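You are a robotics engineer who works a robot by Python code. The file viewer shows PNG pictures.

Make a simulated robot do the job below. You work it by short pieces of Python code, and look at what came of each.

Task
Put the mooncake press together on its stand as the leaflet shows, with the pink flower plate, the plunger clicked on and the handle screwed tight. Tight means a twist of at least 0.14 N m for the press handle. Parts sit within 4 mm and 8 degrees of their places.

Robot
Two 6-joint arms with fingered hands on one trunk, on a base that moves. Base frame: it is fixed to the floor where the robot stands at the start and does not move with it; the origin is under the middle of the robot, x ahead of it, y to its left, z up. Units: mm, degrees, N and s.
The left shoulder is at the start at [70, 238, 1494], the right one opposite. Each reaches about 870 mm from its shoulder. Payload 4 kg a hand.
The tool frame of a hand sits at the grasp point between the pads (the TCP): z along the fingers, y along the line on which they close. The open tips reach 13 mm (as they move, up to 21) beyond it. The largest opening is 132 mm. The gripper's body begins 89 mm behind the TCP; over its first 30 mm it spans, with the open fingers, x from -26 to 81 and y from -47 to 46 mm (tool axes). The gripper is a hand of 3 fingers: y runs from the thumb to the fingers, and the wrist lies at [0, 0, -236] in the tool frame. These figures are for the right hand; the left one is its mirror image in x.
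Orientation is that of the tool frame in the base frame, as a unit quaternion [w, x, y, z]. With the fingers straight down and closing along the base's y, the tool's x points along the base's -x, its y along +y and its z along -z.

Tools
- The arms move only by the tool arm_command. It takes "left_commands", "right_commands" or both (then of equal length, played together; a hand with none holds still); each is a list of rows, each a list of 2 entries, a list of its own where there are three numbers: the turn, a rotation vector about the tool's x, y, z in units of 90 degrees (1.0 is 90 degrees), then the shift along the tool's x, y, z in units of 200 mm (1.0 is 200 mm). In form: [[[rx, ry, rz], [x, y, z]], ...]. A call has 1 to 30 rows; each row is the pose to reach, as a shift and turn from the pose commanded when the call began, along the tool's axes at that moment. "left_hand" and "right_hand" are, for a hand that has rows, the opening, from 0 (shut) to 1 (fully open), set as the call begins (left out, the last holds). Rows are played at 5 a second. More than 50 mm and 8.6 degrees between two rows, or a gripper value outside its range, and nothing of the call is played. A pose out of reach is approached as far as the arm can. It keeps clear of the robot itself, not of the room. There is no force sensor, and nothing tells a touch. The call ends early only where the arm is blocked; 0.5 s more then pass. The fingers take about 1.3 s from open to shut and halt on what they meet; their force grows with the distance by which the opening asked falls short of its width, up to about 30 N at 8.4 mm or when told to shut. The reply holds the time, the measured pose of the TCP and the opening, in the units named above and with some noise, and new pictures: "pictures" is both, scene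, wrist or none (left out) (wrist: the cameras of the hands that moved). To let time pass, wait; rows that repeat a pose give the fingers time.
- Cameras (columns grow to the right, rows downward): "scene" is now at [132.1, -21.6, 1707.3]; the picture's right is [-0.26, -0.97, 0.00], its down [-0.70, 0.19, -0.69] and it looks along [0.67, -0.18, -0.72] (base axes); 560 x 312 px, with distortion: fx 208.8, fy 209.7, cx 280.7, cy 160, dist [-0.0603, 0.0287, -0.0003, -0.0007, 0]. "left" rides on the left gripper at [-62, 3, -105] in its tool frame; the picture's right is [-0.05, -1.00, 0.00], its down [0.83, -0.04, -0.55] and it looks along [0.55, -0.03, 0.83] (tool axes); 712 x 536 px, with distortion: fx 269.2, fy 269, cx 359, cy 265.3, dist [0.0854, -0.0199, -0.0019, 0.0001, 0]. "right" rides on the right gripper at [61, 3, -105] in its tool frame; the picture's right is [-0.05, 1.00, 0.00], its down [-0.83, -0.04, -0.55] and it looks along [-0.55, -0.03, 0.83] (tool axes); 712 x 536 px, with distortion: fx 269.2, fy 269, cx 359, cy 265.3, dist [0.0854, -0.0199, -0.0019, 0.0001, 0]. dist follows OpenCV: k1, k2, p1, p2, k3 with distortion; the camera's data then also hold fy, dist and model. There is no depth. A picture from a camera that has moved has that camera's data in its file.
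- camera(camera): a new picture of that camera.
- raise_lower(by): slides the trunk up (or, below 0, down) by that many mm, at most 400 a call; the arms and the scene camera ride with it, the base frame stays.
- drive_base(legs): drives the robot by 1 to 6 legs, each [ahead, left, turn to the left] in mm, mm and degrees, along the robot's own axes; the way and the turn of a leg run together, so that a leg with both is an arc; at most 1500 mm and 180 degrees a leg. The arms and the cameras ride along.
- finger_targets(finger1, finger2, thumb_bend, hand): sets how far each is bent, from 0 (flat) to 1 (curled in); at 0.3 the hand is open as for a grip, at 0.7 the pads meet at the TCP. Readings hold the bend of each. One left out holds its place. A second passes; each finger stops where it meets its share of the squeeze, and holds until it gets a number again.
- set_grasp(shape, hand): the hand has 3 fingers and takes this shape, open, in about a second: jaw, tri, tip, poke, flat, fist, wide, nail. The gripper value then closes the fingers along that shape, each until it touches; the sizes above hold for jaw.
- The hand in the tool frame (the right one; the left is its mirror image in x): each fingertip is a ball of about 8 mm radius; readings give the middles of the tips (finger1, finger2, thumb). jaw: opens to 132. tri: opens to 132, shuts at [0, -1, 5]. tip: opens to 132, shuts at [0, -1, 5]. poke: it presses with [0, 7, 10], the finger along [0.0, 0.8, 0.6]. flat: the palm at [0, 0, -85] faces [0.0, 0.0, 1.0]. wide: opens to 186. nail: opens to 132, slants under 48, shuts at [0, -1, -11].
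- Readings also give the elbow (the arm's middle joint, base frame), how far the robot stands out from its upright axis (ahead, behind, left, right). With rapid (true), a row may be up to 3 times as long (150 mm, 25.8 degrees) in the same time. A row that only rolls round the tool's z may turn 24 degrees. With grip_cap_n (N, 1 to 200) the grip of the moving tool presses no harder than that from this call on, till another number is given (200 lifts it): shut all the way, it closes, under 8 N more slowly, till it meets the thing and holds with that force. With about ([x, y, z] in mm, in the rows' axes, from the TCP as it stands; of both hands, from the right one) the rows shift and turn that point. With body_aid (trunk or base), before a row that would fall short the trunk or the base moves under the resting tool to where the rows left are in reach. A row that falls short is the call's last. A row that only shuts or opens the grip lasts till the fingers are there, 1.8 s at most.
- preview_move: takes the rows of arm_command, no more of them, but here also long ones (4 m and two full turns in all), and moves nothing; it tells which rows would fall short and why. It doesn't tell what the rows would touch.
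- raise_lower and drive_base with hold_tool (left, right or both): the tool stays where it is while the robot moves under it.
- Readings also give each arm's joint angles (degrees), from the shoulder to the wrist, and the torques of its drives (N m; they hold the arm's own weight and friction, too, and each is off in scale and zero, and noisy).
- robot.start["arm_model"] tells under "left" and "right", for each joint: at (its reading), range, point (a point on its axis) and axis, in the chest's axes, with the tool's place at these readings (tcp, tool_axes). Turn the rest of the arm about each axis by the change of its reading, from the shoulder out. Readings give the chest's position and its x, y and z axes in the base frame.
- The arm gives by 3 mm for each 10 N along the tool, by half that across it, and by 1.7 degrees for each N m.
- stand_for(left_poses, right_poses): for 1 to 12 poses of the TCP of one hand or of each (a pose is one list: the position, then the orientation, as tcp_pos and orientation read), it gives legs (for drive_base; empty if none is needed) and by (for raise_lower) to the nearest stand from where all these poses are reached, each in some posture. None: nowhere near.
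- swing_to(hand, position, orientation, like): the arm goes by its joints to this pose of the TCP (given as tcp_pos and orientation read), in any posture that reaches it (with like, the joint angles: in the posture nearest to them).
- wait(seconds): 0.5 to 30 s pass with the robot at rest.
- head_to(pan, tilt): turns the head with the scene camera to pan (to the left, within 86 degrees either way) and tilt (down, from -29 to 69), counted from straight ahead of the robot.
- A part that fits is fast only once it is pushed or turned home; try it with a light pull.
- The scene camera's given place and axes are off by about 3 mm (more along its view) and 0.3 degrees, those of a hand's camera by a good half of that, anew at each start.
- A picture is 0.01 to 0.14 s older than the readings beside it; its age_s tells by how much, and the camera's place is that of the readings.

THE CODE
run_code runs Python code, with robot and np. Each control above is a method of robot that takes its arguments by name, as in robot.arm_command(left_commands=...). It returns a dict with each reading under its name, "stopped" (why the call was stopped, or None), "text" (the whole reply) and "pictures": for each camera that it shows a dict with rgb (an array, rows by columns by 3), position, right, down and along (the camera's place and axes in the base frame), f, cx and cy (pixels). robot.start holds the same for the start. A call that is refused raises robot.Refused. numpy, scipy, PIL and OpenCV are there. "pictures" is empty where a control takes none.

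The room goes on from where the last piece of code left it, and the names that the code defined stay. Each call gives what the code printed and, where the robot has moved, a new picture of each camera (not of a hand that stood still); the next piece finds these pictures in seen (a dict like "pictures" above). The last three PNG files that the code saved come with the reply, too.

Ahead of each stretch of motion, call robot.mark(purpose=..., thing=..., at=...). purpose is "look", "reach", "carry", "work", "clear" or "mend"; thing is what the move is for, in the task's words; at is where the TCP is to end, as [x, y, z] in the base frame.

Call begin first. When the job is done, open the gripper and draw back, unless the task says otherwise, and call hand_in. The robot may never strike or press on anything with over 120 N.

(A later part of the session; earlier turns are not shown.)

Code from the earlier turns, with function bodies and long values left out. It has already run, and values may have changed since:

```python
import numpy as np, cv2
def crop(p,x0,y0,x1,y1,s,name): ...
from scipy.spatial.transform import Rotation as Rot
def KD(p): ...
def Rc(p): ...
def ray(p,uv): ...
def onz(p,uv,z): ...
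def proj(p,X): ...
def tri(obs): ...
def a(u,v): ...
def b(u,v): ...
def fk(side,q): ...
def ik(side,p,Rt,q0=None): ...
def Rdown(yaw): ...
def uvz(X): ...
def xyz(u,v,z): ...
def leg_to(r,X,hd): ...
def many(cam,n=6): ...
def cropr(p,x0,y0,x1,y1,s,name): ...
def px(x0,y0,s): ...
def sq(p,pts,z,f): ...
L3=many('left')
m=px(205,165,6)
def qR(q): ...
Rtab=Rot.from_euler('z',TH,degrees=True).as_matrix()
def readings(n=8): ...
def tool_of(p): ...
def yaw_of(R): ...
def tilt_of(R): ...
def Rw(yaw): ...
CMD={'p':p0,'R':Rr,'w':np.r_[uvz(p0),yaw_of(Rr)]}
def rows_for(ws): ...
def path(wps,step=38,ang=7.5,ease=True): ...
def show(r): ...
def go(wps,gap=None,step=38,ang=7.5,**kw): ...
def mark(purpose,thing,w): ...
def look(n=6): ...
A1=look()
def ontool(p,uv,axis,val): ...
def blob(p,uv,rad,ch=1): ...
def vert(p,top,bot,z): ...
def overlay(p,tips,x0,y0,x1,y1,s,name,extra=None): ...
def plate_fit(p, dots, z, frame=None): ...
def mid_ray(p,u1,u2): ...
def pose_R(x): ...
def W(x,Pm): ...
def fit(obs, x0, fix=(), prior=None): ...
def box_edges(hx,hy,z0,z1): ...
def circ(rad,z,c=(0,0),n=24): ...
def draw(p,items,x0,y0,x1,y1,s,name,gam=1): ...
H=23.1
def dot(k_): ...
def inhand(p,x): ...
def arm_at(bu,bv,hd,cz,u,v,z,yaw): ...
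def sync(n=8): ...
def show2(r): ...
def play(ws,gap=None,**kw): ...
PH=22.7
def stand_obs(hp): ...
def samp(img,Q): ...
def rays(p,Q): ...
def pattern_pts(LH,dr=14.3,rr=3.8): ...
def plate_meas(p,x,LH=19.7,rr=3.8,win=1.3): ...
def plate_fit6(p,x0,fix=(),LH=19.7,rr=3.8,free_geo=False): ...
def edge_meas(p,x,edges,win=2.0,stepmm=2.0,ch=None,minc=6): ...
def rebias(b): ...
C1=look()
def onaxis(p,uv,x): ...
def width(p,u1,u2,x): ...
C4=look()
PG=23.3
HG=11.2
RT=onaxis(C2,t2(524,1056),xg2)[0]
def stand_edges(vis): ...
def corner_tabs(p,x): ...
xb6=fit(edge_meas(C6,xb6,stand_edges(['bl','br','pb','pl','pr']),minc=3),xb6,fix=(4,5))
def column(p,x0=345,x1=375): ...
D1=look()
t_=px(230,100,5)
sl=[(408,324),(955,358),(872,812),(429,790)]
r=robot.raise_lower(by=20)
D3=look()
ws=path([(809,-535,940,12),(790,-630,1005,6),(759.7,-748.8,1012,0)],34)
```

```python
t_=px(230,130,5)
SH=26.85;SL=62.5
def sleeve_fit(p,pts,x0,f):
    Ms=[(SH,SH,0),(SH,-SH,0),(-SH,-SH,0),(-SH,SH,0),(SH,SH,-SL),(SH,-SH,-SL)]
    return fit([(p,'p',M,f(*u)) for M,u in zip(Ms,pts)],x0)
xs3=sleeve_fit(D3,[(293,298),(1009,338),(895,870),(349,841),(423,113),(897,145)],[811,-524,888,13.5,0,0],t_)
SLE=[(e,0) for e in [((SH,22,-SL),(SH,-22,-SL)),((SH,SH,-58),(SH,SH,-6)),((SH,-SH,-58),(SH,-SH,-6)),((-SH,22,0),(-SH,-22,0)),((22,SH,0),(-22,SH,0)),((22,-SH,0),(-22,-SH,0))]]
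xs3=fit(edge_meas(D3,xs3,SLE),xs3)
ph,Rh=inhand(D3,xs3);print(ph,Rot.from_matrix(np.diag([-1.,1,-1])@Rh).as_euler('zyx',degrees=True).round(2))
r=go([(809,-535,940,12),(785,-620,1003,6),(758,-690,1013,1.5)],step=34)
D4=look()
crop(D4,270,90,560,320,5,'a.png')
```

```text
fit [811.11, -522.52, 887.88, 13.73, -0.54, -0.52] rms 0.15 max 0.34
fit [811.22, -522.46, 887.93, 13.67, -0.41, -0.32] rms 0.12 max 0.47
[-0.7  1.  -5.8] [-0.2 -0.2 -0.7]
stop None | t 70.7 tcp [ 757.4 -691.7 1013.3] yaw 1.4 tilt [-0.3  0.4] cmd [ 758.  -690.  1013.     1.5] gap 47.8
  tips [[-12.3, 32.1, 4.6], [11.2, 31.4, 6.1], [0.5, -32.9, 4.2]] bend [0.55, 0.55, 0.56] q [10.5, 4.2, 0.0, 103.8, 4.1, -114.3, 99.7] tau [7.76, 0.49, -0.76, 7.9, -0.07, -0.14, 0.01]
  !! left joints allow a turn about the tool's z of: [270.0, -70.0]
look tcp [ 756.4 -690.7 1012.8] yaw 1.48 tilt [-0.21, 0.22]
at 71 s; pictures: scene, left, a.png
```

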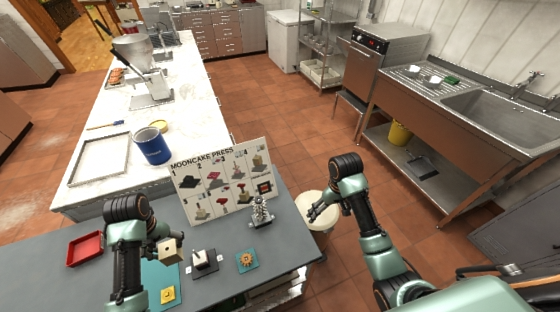

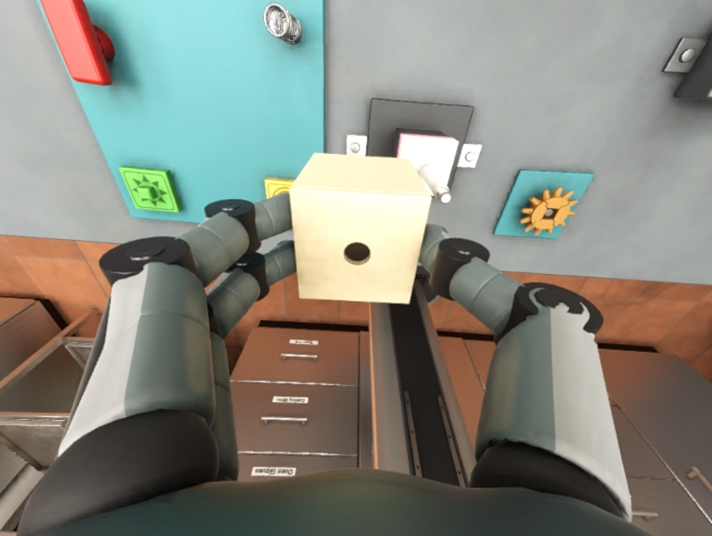

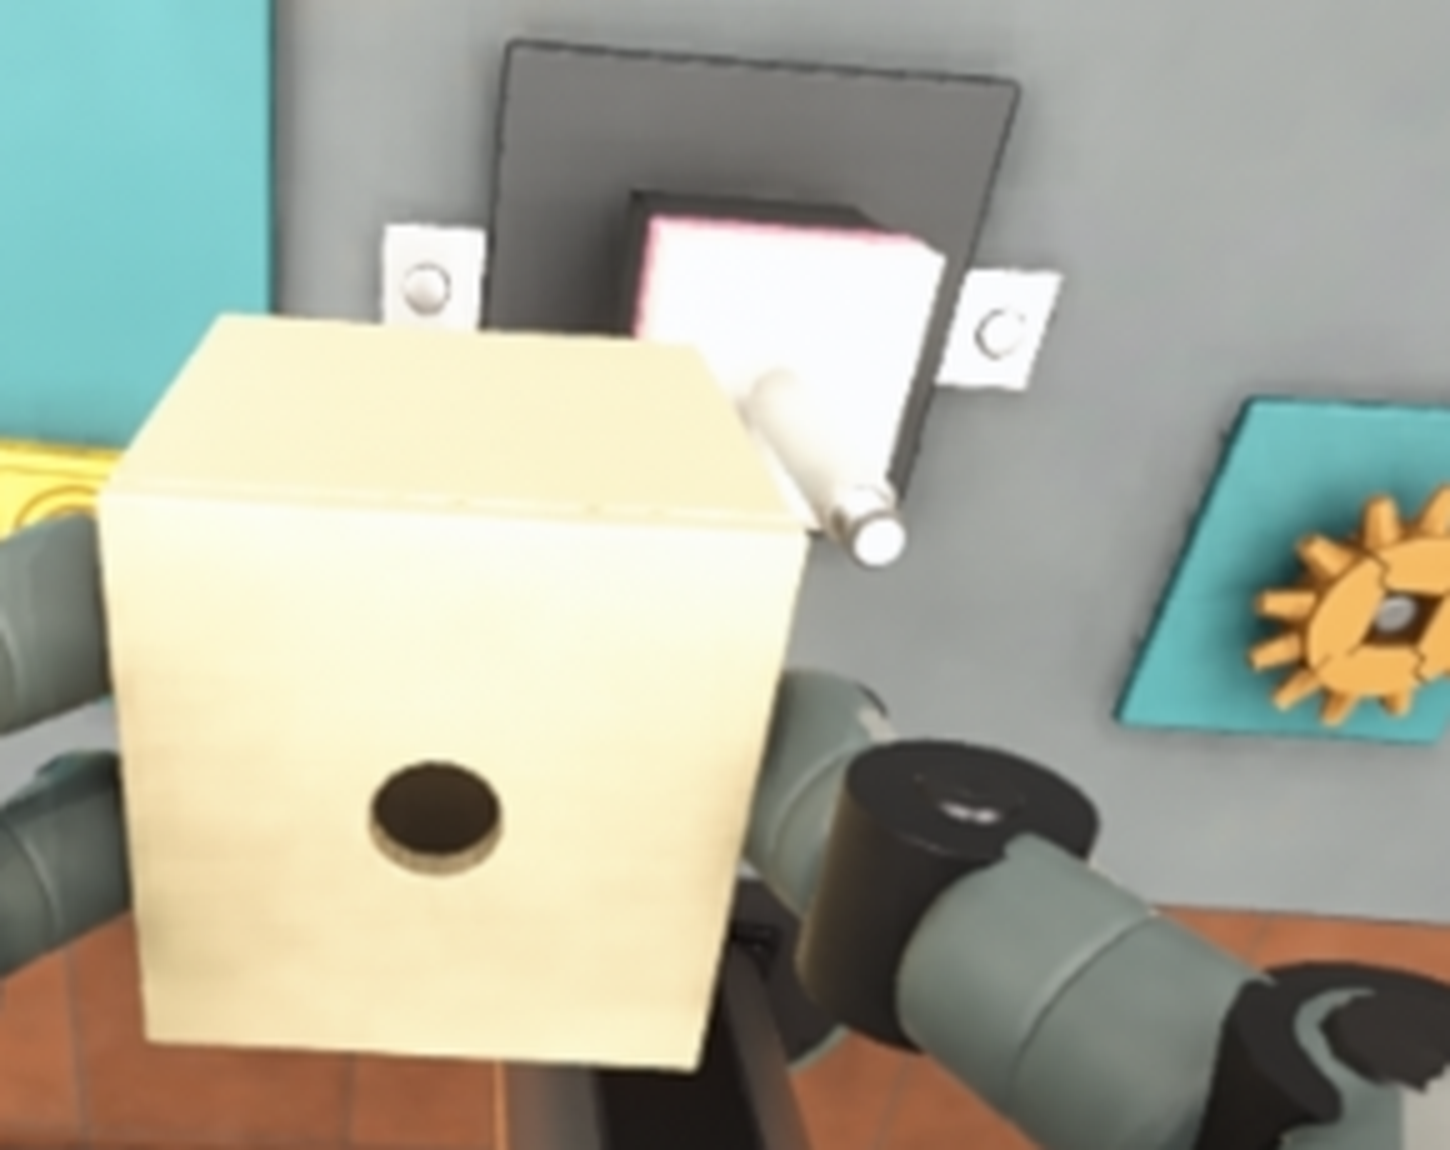

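```python
t_=px(270,90,5)
xbd=fit([(D4,'p',(PH,PH,-42),t_(632,189)),(D4,'p',(PH,-PH,-42),t_(855,204)),(D4,'p',(45,50.3,-42),t_(506,40)),(D4,'p',(45,-50.3,-42),t_(1022,82)),(D4,'p',(0,63.5,-46),t_(426,288)),(D4,'p',(0,-63.5,-46),t_(1001,333))],xb6,fix=(4,5))
xgd=fit([(D4,'p',(PG,-PG,HG),t_(946,256)),(D4,'p',(H,H,-9.3),t_(648,216)),(D4,'p',(H,-H,-9.3),t_(914,236)),(D4,'p',(0,0,RT),t_(878,541))],xbd+[0,0,10.4,0,0,0],fix=(2,4,5))
print(xgd-xbd,'rod top',uvz(onz(D4,t_(878,541),xbd[2]+10.4+RT)))
def held(p,ph,Rh):
    Ro=Rtab.T@p['R']@Rh;return np.r_[uvz(p['t']+p['R']@ph),Rot.from_matrix(Ro).as_euler('zyx',degrees=True)]
xs4=fit(edge_meas(D4,held(D4,ph,Rh),SLE),held(D4,ph,Rh));print('bottom',uvz(W(xs4,(0,0,-SL))[0]))
r=go([(758.8,-742,1013,0.3),(759.2,-749.6,995,0),(759.2,-749.6,950,0)],step=24)
D5=look()
crop(D5,260,110,470,330,6,'a.png')
```

```text
fit [758.49, -747.99, 846.88, -0.2, 0.0, 0.0] rms 0.27 max 0.62
fit [758.84, -747.75, 857.28, -0.21, 0.0, 0.0] rms 0.35 max 0.83
[ 0.3  0.2 10.4 -0.   0.   0. ] rod top [ 758.7 -747.7  942.2]
fit [757.07, -689.71, 1018.52, 1.29, -0.04, -0.42] rms 0.15 max 0.5
bottom [ 757.1 -690.2  956. ]
stop None | t 72.7 tcp [ 759.1 -750.2  948.7] yaw -0.1 tilt [0.1 0.1] cmd [ 759.2 -749.6  950.     0. ] gap 47.8
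  tips [[-12.3, 32.1, 4.6], [11.2, 31.4, 6.1], [0.5, -32.9, 4.2]] bend [0.55, 0.55, 0.56] q [9.3, -6.5, 0.0, 93.2, -6.7, -102.2, 96.9] tau [7.03, -0.9, -0.7, 8.6, 0.06, -0.15, -0.01]
  !! left joints allow a turn about the tool's z of: [270.0, -70.0]
look tcp [ 759.8 -751.4  949.5] yaw 0.0 tilt [0.12, -0.06]
at 73 s; pictures: scene, left, a.png
```

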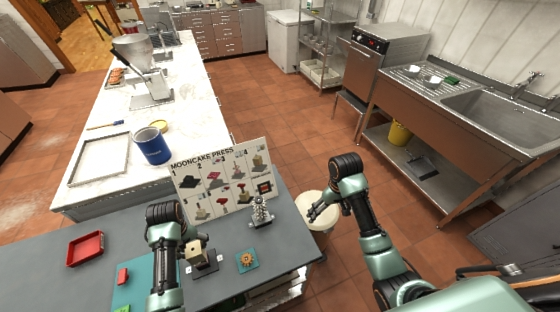

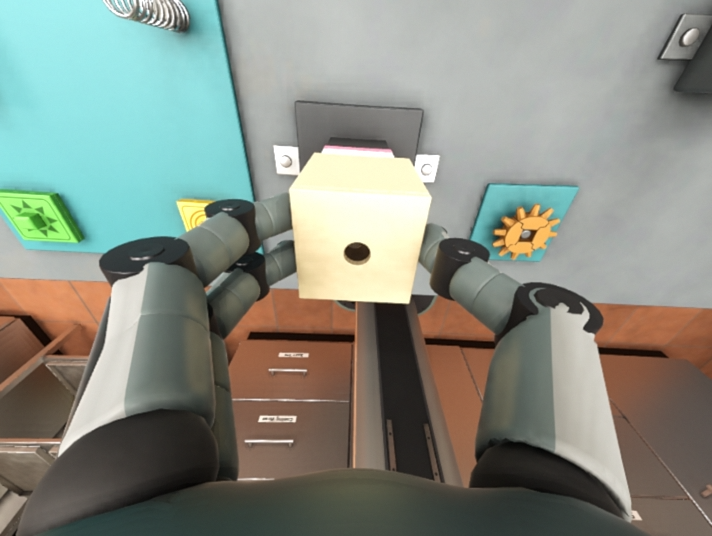

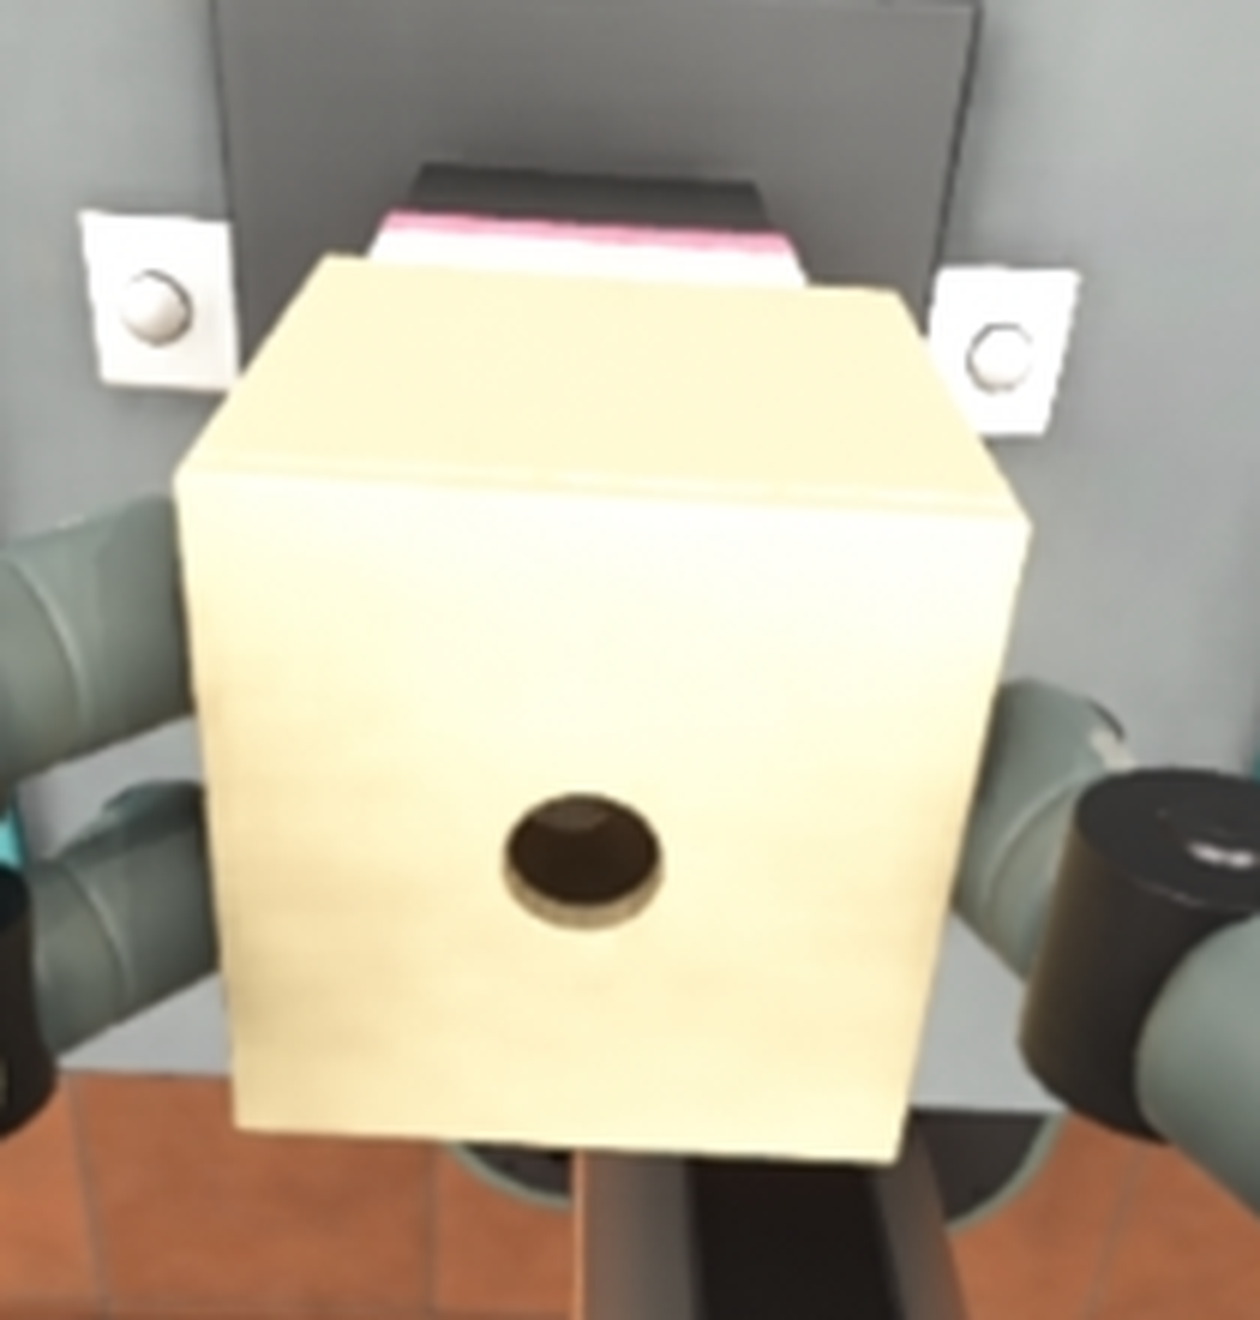

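```python
t_=px(260,110,6)
xb5_=fit([(D5,'p',(PH,PH,-42),t_(425,163)),(D5,'p',(PH,-PH,-42),t_(755,182)),(D5,'p',(0,63.5,-46),t_(156,308)),(D5,'p',(0,-63.5,-46),t_(1001,357)),(D5,'p',(45,50.3,-42),(295,100.5)),(D5,'p',(45,-50.3,-42),(423.8,109.5))],xb6,fix=(4,5))
xb5_=fit(edge_meas(D5,xb5_,stand_edges(['bl','br','pb']),minc=3)+[(D5,'p',(0,63.5,-46),t_(156,308)),(D5,'p',(0,-63.5,-46),t_(1001,357))],xb5_,fix=(4,5))
xg5_=fit([(D5,'p',(H,H,-9.3),t_(392,211)),(D5,'p',(H,-H,-9.3),t_(788,235)),(D5,'p',(PG,PG,HG),t_(366,254)),(D5,'p',(PG,-PG,HG),t_(808,283))],xb5_+[0,0,10.4,0,0,0],fix=(2,4,5))
xs5=fit(edge_meas(D5,held(D5,ph,Rh),SLE),held(D5,ph,Rh));print('bottom',uvz(W(xs5,(0,0,-SL))[0]))
print('plunger-post',xg5_-xb5_,'sleeve-plunger',xs5-xg5_,'rod top z',xg5_[2]+RT)
draw(D5,[(xg5_,circ(2.9,RT)+circ(3.85,RT-1.8),(255,0,0))],335,230,380,270,20,'a.png',gam=.5)
```

```text
fit [760.21, -749.26, 847.58, -0.31, 0.0, 0.0] rms 0.24 max 0.55
fit [760.35, -748.85, 849.87, 0.01, 0.0, 0.0] rms 0.42 max 1.02
fit [760.84, -749.16, 860.27, -0.37, 0.0, 0.0] rms 0.37 max 0.66
fit [760.6, -750.34, 955.24, -0.19, -0.14, -0.75] rms 0.3 max 1.5
bottom [ 760.8 -751.2  892.7]
plunger-post [ 0.5 -0.3 10.4 -0.4  0.   0. ] sleeve-plunger [-0.2 -1.2 95.   0.2 -0.1 -0.8] rod top z 945.2281336517536
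at 73 s; pictures: a.png
```

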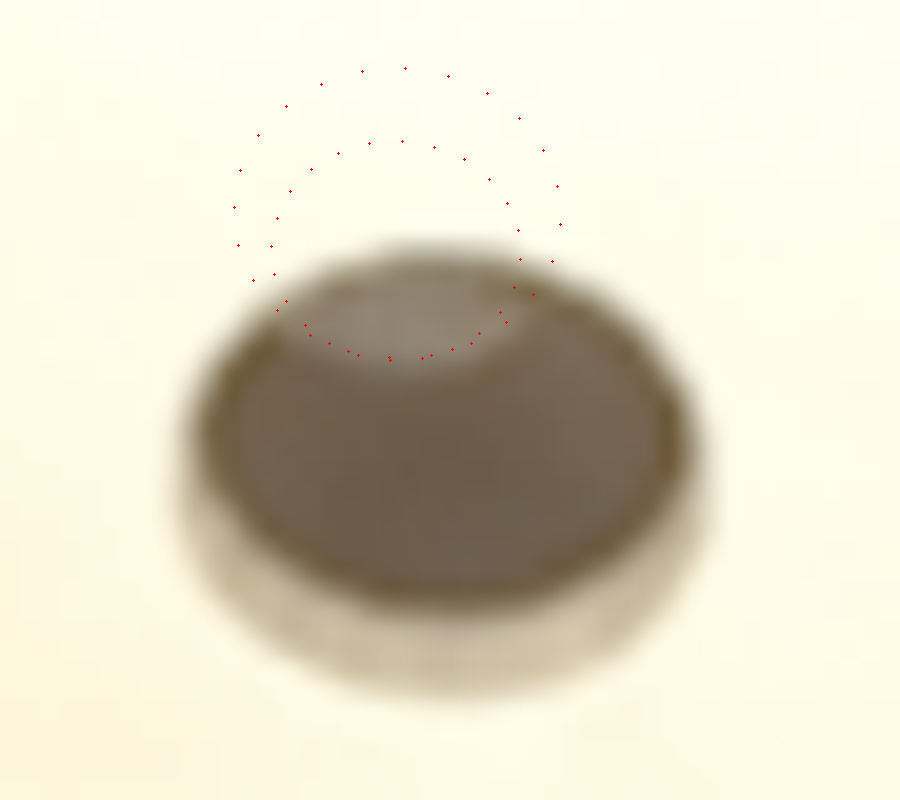

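```python
r=play([np.array([759.1,-748.1,z,-0.1]) for z in (948,943,938,935)])
D6=look()
crop(D6,260,110,470,330,6,'a.png')
```

```text
stop None | t 73.9 tcp [ 757.6 -747.5  936. ] yaw -0.1 tilt [0.1 0.1] cmd [ 759.1 -748.1  935.    -0.1] gap 47.8
  tips [[-12.3, 32.1, 4.6], [11.2, 31.4, 6.1], [0.5, -32.9, 4.2]] bend [0.55, 0.55, 0.56] q [8.8, -5.9, 0.0, 91.4, -6.0, -100.0, 97.1] tau [7.68, -0.78, -0.66, 8.11, 0.06, -0.06, -0.04]
  !! left joints allow a turn about the tool's z of: [270.0, -70.0]
look tcp [ 757.6 -747.1  934.6] yaw 0.01 tilt [0.04, 0.03]
at 74 s; pictures: scene, left, a.png
```

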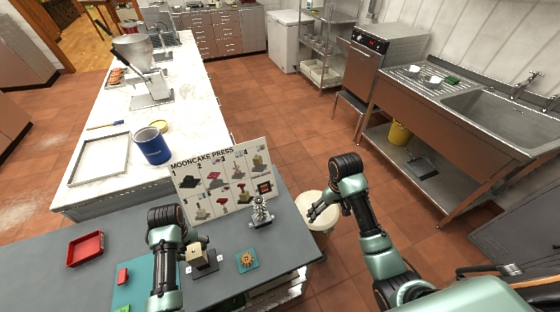

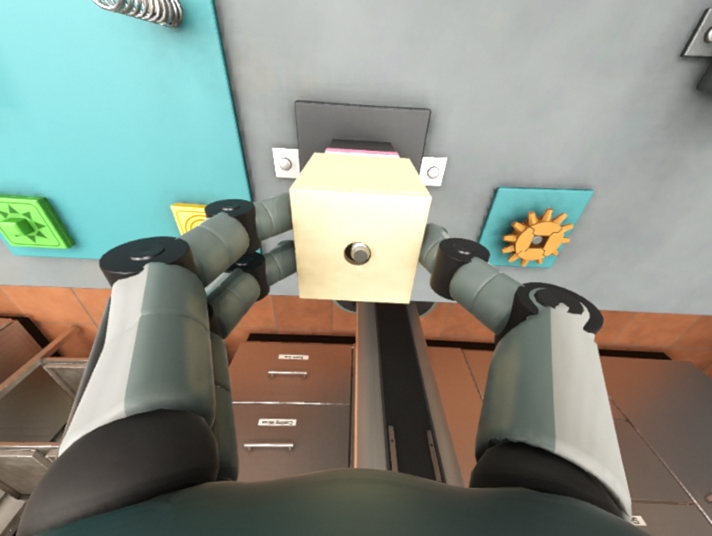

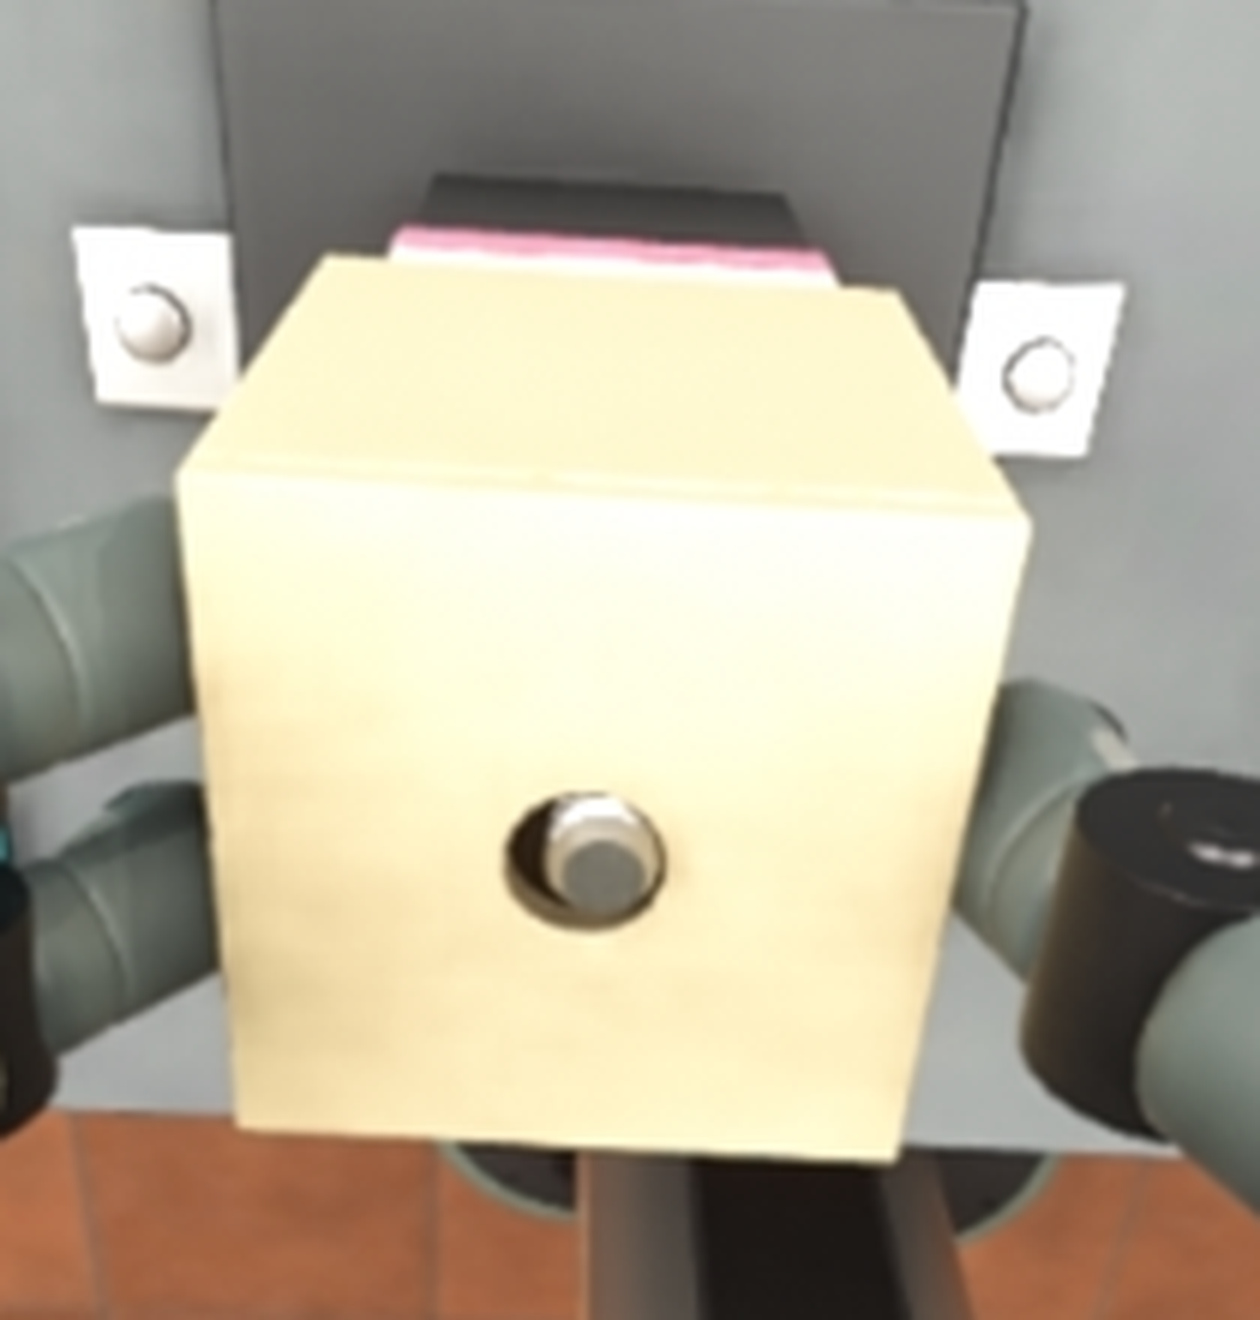

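```python
xb6_=fit([(D6,'p',(PH,PH,-42),t_(436,175)),(D6,'p',(PH,-PH,-42),t_(782,195)),(D6,'p',(0,63.5,-46),t_(153,324)),(D6,'p',(0,-63.5,-46),t_(1039,375))],xb6,fix=(4,5))
xb6_=fit(edge_meas(D6,xb6_,stand_edges(['bl','br','pb']),minc=3)+[(D6,'p',(0,63.5,-46),t_(153,324)),(D6,'p',(0,-63.5,-46),t_(1039,375))],xb6_,fix=(4,5))
xg6_=fit([(D6,'p',(H,H,-9.3),t_(402,225)),(D6,'p',(H,-H,-9.3),t_(820,251)),(D6,'p',(0,0,RT),t_(604,874))],xb6_+[0,0,10.4,0,0,0],fix=(2,4,5))
xs6=fit(edge_meas(D6,held(D6,ph,Rh),SLE),held(D6,ph,Rh));bt=uvz(W(xs6,(0,0,-SL))[0])
print('plunger-post',xg6_-xb6_,'sleeve-plunger',xs6-xg6_,'bottom',bt-xg6_[:3],'rod top',uvz(onz(D6,t_(604,874),xg6_[2]+RT)))
```

```text
fit [758.33, -747.24, 844.89, -0.17, 0.0, 0.0] rms 0.23 max 0.48
fit [759.01, -747.01, 848.26, -0.19, 0.0, 0.0] rms 0.46 max 1.13
fit [759.91, -747.44, 858.66, 0.05, 0.0, 0.0] rms 0.26 max 0.49
fit [758.33, -746.13, 940.26, -0.24, -0.26, -0.64] rms 0.3 max 1.41
plunger-post [ 0.9 -0.4 10.4  0.2  0.   0. ] sleeve-plunger [-1.6  1.3 81.6 -0.3 -0.3 -0.6] bottom [-1.3  0.6 19.1] rod top [ 759.8 -747.5  943.6]
at 74 s; pictures: none, as the robot has not moved
```

```python
r=play([np.array([760.2,-748.9,z,0.1]) for z in (934,931,927,922,918)])
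D7=look()
crop(D7,260,110,470,330,6,'a.png')
```

```text
stop None | t 75.3 tcp [ 760.  -748.1  919.2] yaw -0.1 tilt [0.2 0.2] cmd [ 760.2 -748.9  918.     0.1] gap 47.8
  tips [[-12.3, 32.1, 4.6], [11.2, 31.4, 6.1], [0.5, -32.9, 4.2]] bend [0.55, 0.55, 0.56] q [9.0, -5.7, 0.0, 88.2, -5.8, -97.0, 97.5] tau [6.8, -0.56, -0.82, 8.79, 0.07, -0.02, -0.02]
  !! left joints allow a turn about the tool's z of: [270.0, -70.0]
look tcp [ 759.  -748.5  919.2] yaw 0.14 tilt [0.09, 0.08]
at 75 s; pictures: scene, left, a.png
```

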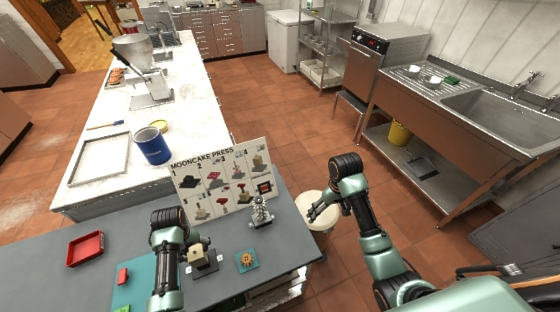

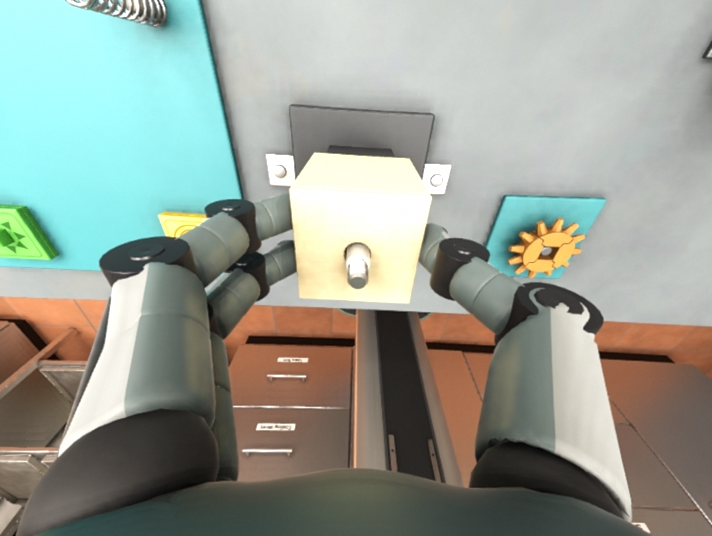

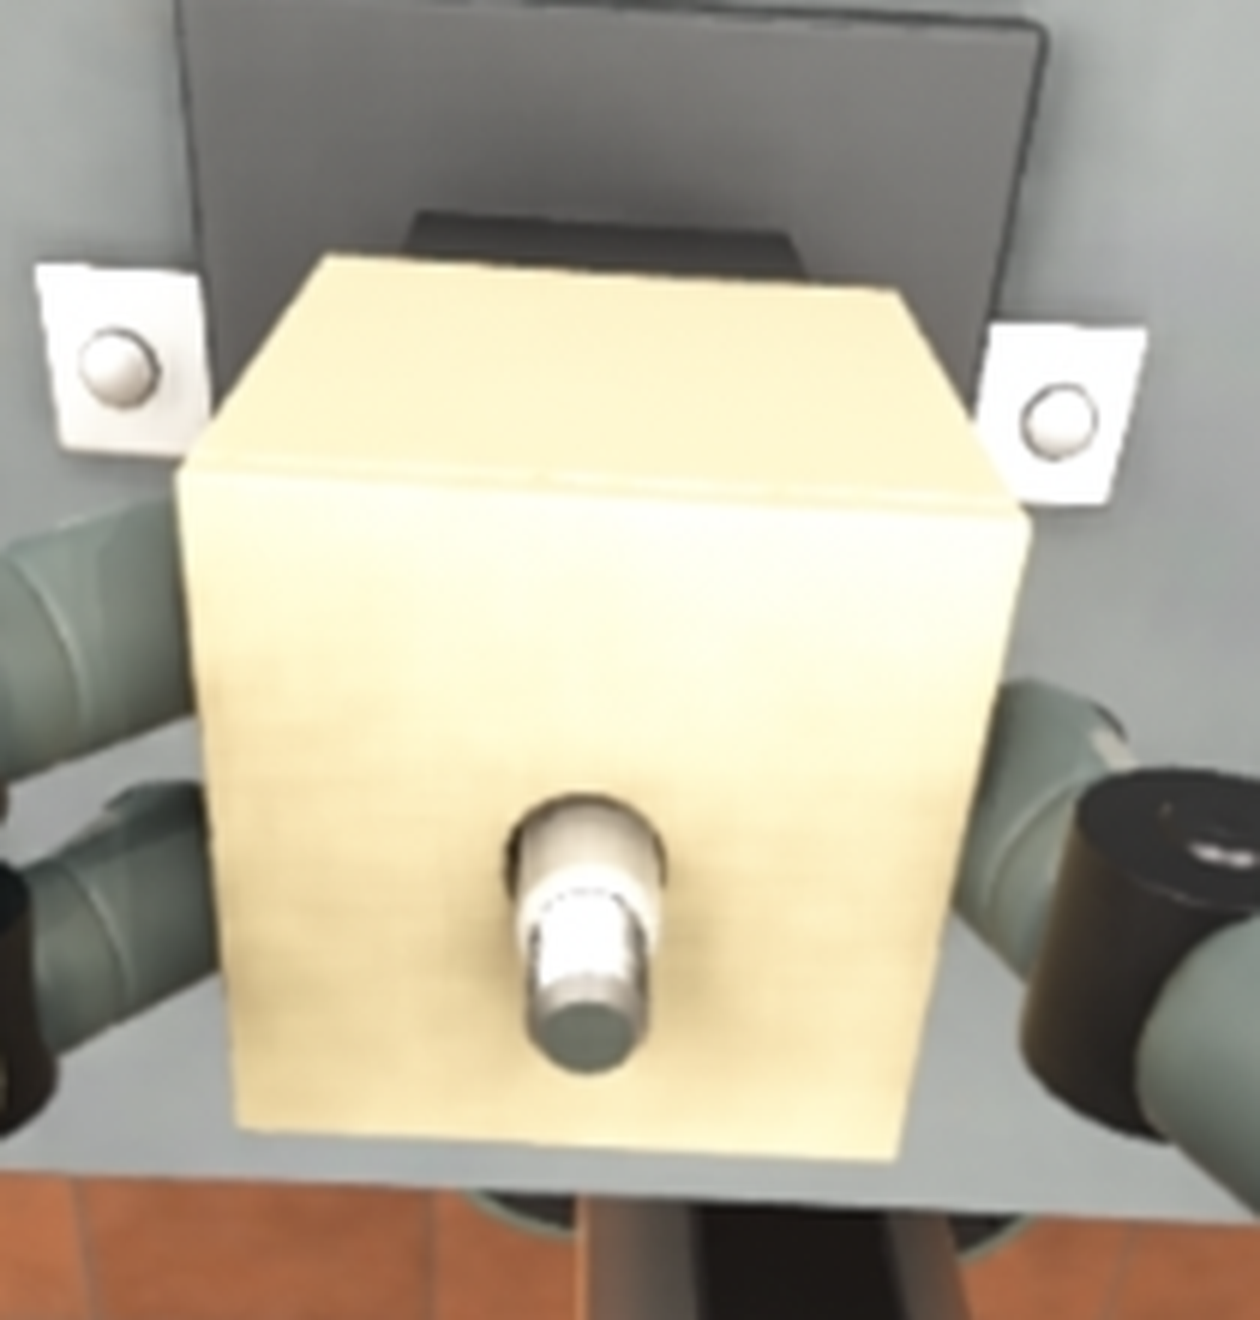

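```python
r=play([np.array([760.2,-748.9,z,0.1]) for z in (914,909,904,899)])
if r['left_joint torques'][3]>6.5:
    r=play([np.array([760.2,-748.9,z,0.1]) for z in (893,886,879,874,871,869.5)])
D8=look()
crop(D8,240,100,490,440,4,'a.png')
```

```text
stop None | t 76.5 tcp [ 758.6 -747.4  899.3] yaw -0.1 tilt [0.  0.2] cmd [ 760.2 -748.9  899.     0.1] gap 47.8
  tips [[-12.3, 32.1, 4.6], [11.2, 31.4, 6.1], [0.5, -32.9, 4.2]] bend [0.55, 0.55, 0.56] q [8.8, -5.3, 0.0, 84.9, -5.4, -93.7, 97.8] tau [6.88, -0.82, -0.64, 8.78, 0.01, -0.08, -0.01]
  !! left joints allow a turn about the tool's z of: [270.0, -70.0]
stop None | t 77.9 tcp [ 759.1 -747.4  871.6] yaw -0.1 tilt [0.2 0.2] cmd [ 760.2 -748.9  869.5    0.1] gap 47.8
  tips [[-12.3, 32.1, 4.6], [11.2, 31.4, 6.1], [0.5, -32.9, 4.2]] bend [0.55, 0.55, 0.55] q [9.3, -5.1, 0.0, 79.1, -5.2, -88.3, 98.3] tau [6.59, -1.11, -0.85, 6.61, 0.09, 0.02, 0.01]
  !! left joints allow a turn about the tool's z of: [270.0, -70.0]
look tcp [ 759.1 -749.2  871.1] yaw -0.02 tilt [0.13, 0.22]
at 78 s; pictures: scene, left, a.png
```

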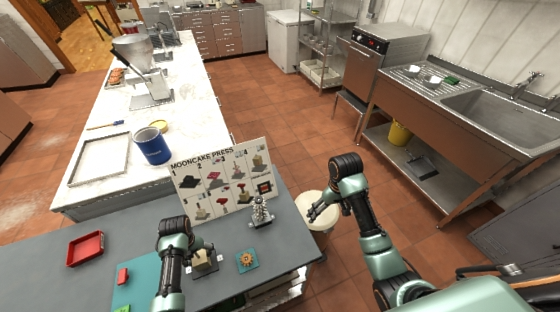

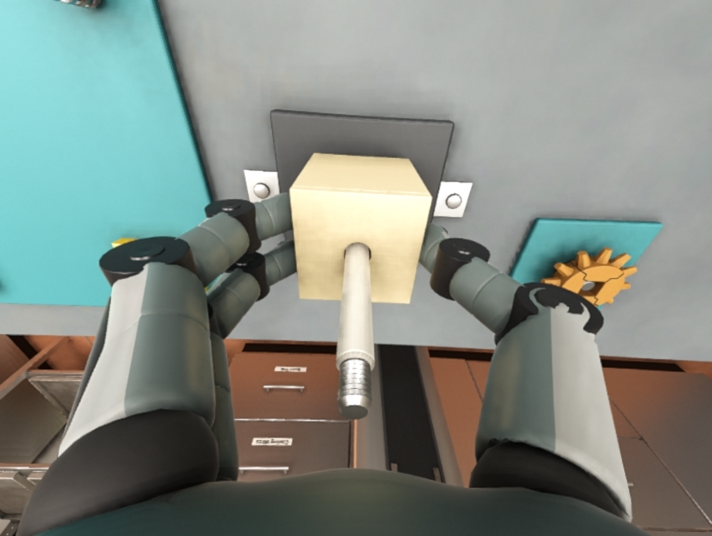

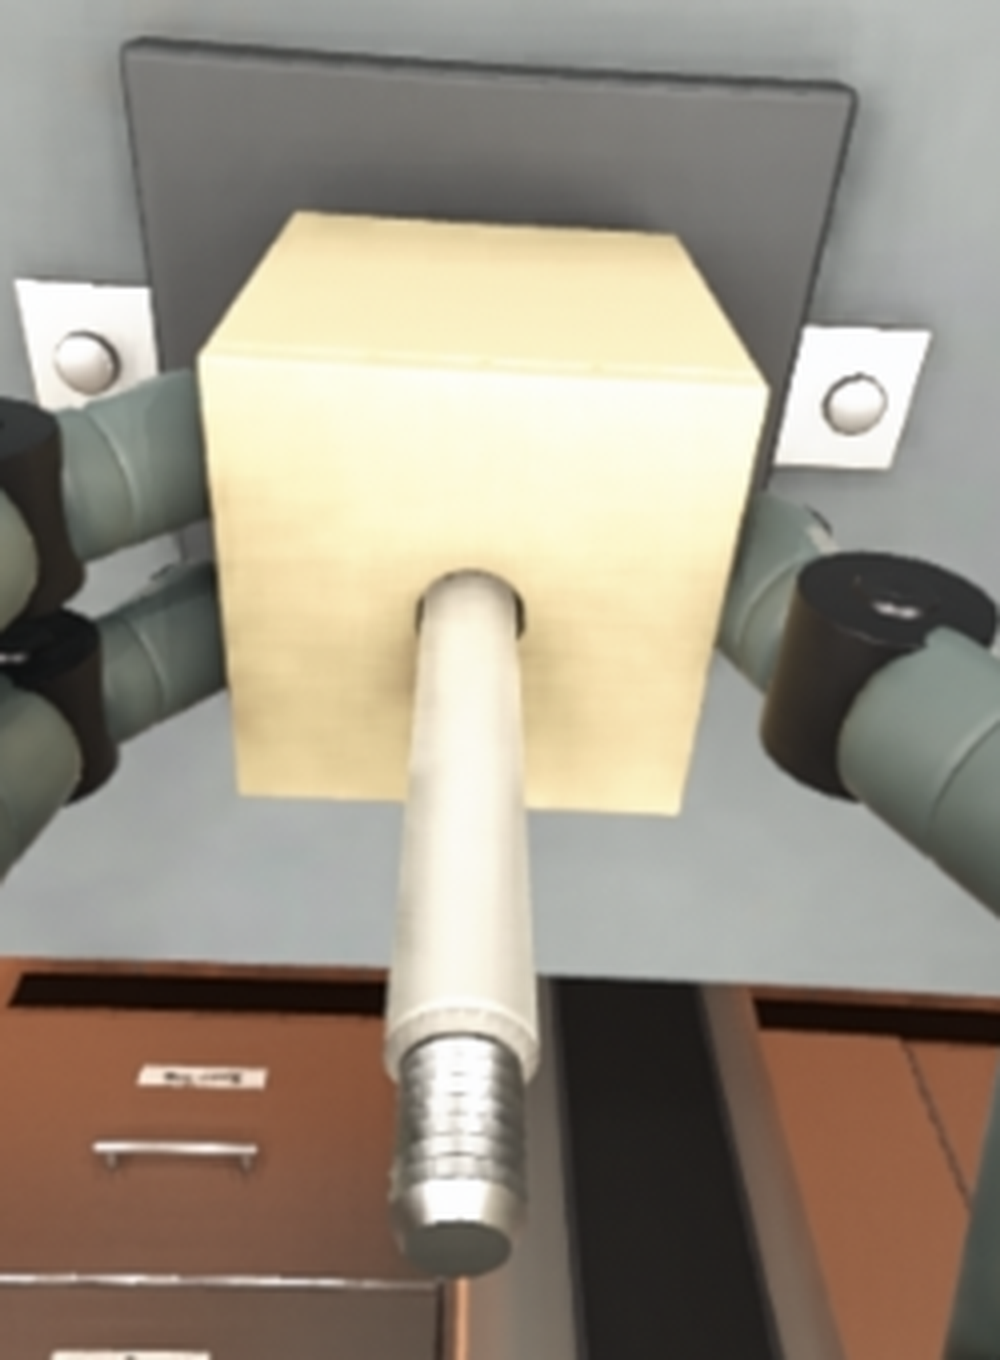

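```python
sp=px(485,150,10)
X,e=tri([(D1,sp(750,553)),(D4,(278,19.5)),(L3,m(420,203))]);print('spring top',uvz(X),e)
Xs=uvz(X)
print('base',uvz(onz(D1,sp(300,290),807)))
mark('clear','sleeve',(785,-748,915))
r=play([np.array([760.2,-748.9,z,0]) for z in (870,870.5,873,884)],gap=74)
mark('reach','spring',(Xs[0],Xs[1],853))
r=go([(770,-748,910,0),(805,-742,925,0),(838,-690,920,0),(Xs[0],Xs[1],893,0)],step=30)
E1=look()
crop(E1,290,130,440,290,8,'a.png')
```

```text
spring top [ 845.4 -626.3  858.8] [0.4, 0.6, 0.3]
base [ 845.5 -626.7  807. ]
stop None | t 79.1 tcp [ 759.6 -749.6  884.6] yaw -0.1 tilt [0.2 0.2] cmd [ 760.2 -748.9  884.     0. ] gap 74.1
  tips [[-11.9, 45.3, 5.3], [12.4, 45.4, 4.0], [0.0, -45.7, 4.0]] bend [0.48, 0.48, 0.48] q [9.0, -5.2, 0.0, 81.9, -5.3, -90.7, 98.0] tau [7.52, -1.49, -0.75, 7.71, -0.07, -0.18, 0.0]
  !! left joints allow a turn about the tool's z of: [270.0, -70.0]
stop None | t 81.3 tcp [ 841.3 -626.2  894.9] yaw -0.1 tilt [0.1 0.1] cmd [ 845.4 -626.3  893.     0. ] gap 74.5
  tips [[-11.9, 45.3, 5.3], [12.4, 45.4, 4.0], [0.0, -45.7, 4.0]] bend [0.48, 0.47, 0.48] q [23.1, 11.3, 0.0, 63.2, 10.3, -86.5, 92.2] tau [9.46, 1.91, -0.78, 8.47, -0.09, -0.09, 0.01]
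  !! left joints allow a turn about the tool's z of: [260.0, -80.0]
look tcp [ 842.5 -627.7  894.4] yaw 0.18 tilt [0.1, -0.06]
at 81 s; pictures: scene, left, a.png
```

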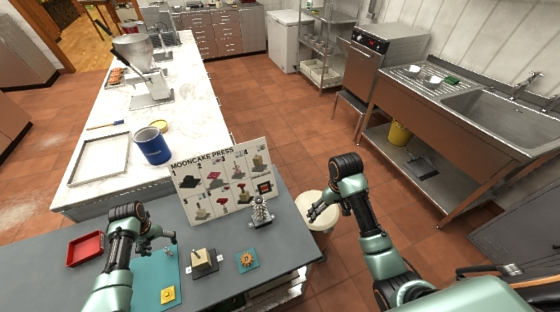

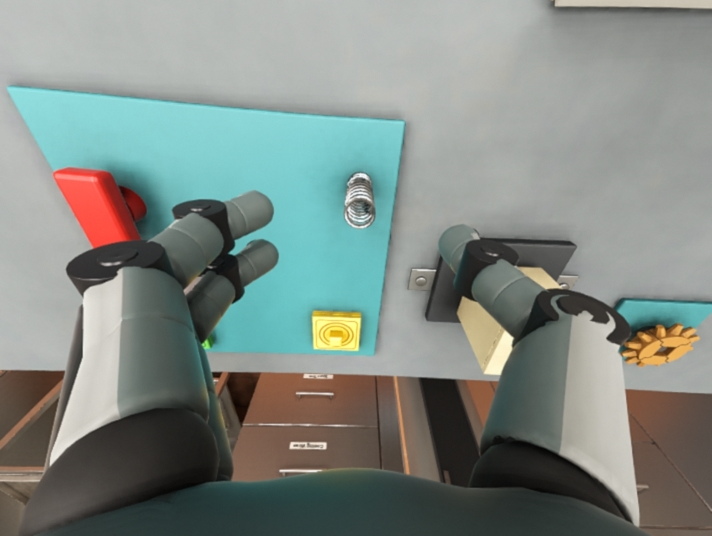

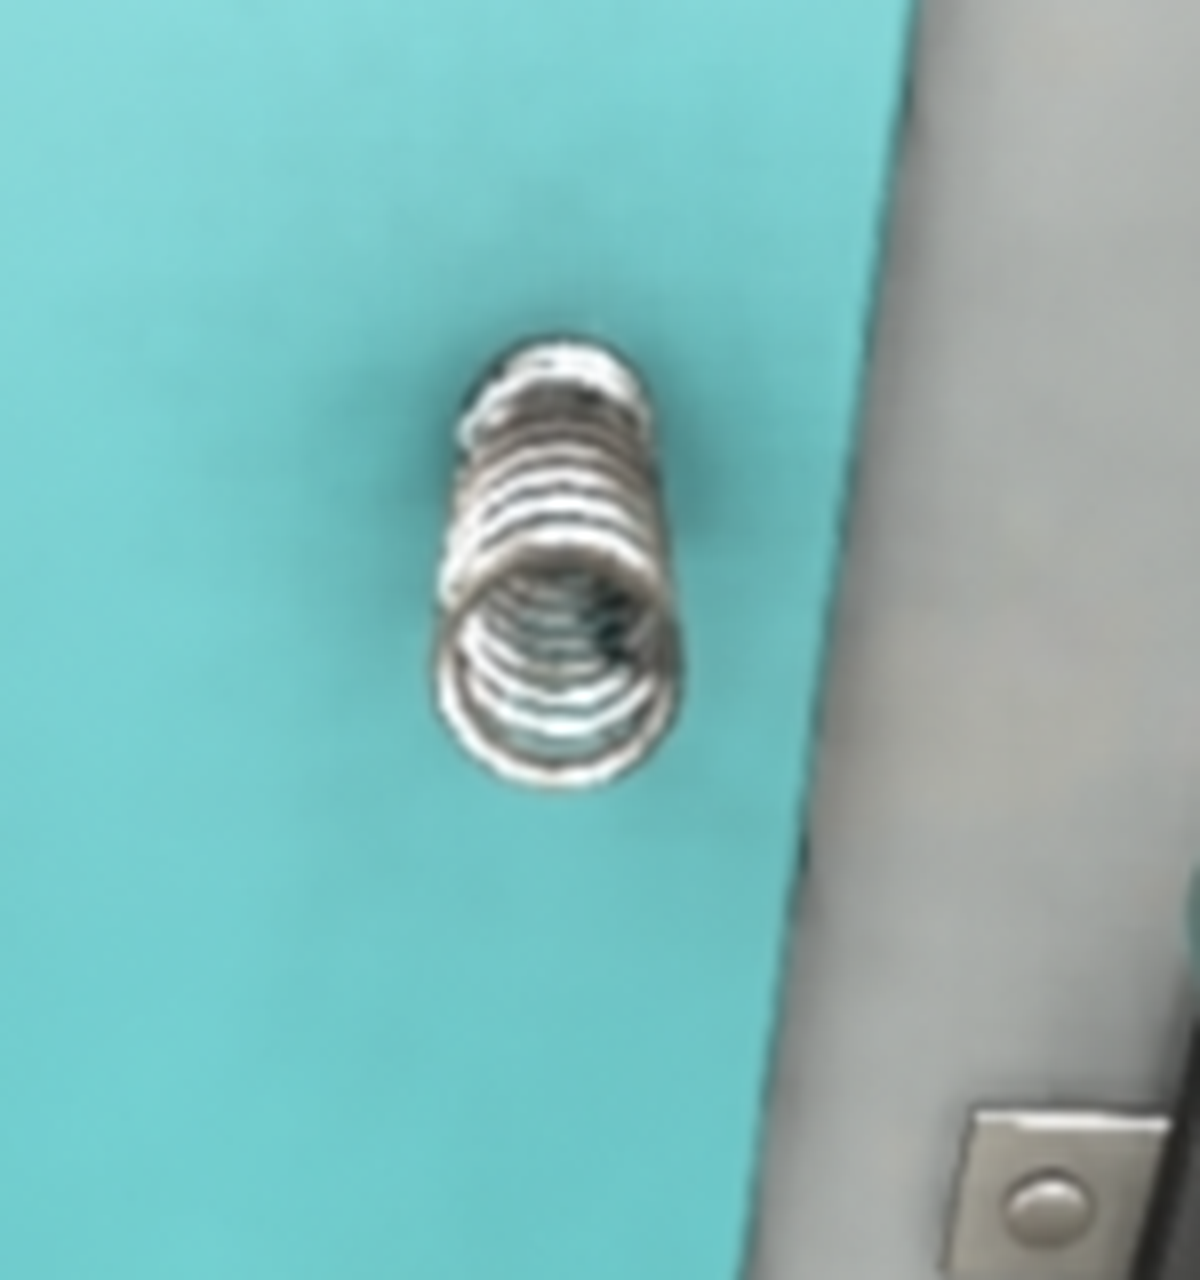

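```python
t_=px(290,130,8)
top=uvz(onz(E1,t_(559,665),859));print('top',top,'dia',np.linalg.norm(onz(E1,t_(433,662),859)-onz(E1,t_(685,668),859)),'inner',np.linalg.norm(onz(E1,t_(455,662),859)-onz(E1,t_(662,668),859)))
print('base front edge',uvz(onz(E1,t_(563,331),806.5)))
X,e=tri([(E1,t_(559,665)),(D1,sp(750,553))]);print(uvz(X),e)
r=go([(846.3,-626.2,875,0),(846.3,-626.2,849,0)],gap=36,step=15)
E2=look()
crop(E2,270,150,460,320,7,'a.png')
```

```text
top [ 845.1 -627.8  859. ] dia 17.549815919422546 inner 14.419268151486612
base front edge [ 853.8 -627.7  806.5]
[ 845.2 -627.7  857.8] [0.5, 0.5]
stop None | t 82.6 tcp [ 843.9 -626.3  849.6] yaw -0.1 tilt [0.  0.1] cmd [ 846.3 -626.2  849.     0. ] gap 36.9
  tips [[-12.0, 25.7, 4.8], [12.1, 25.4, 4.9], [0.1, -26.0, 3.3]] bend [0.59, 0.59, 0.59] q [26.2, 10.2, 0.0, 50.2, 9.3, -76.7, 90.6] tau [9.61, 2.17, -0.64, 8.22, -0.03, -0.18, -0.01]
  !! left joints allow a turn about the tool's z of: [260.0, -80.0]
look tcp [ 845.8 -625.4  849.7] yaw 0.0 tilt [0.13, 0.07]
at 83 s; pictures: scene, left, a.png
```

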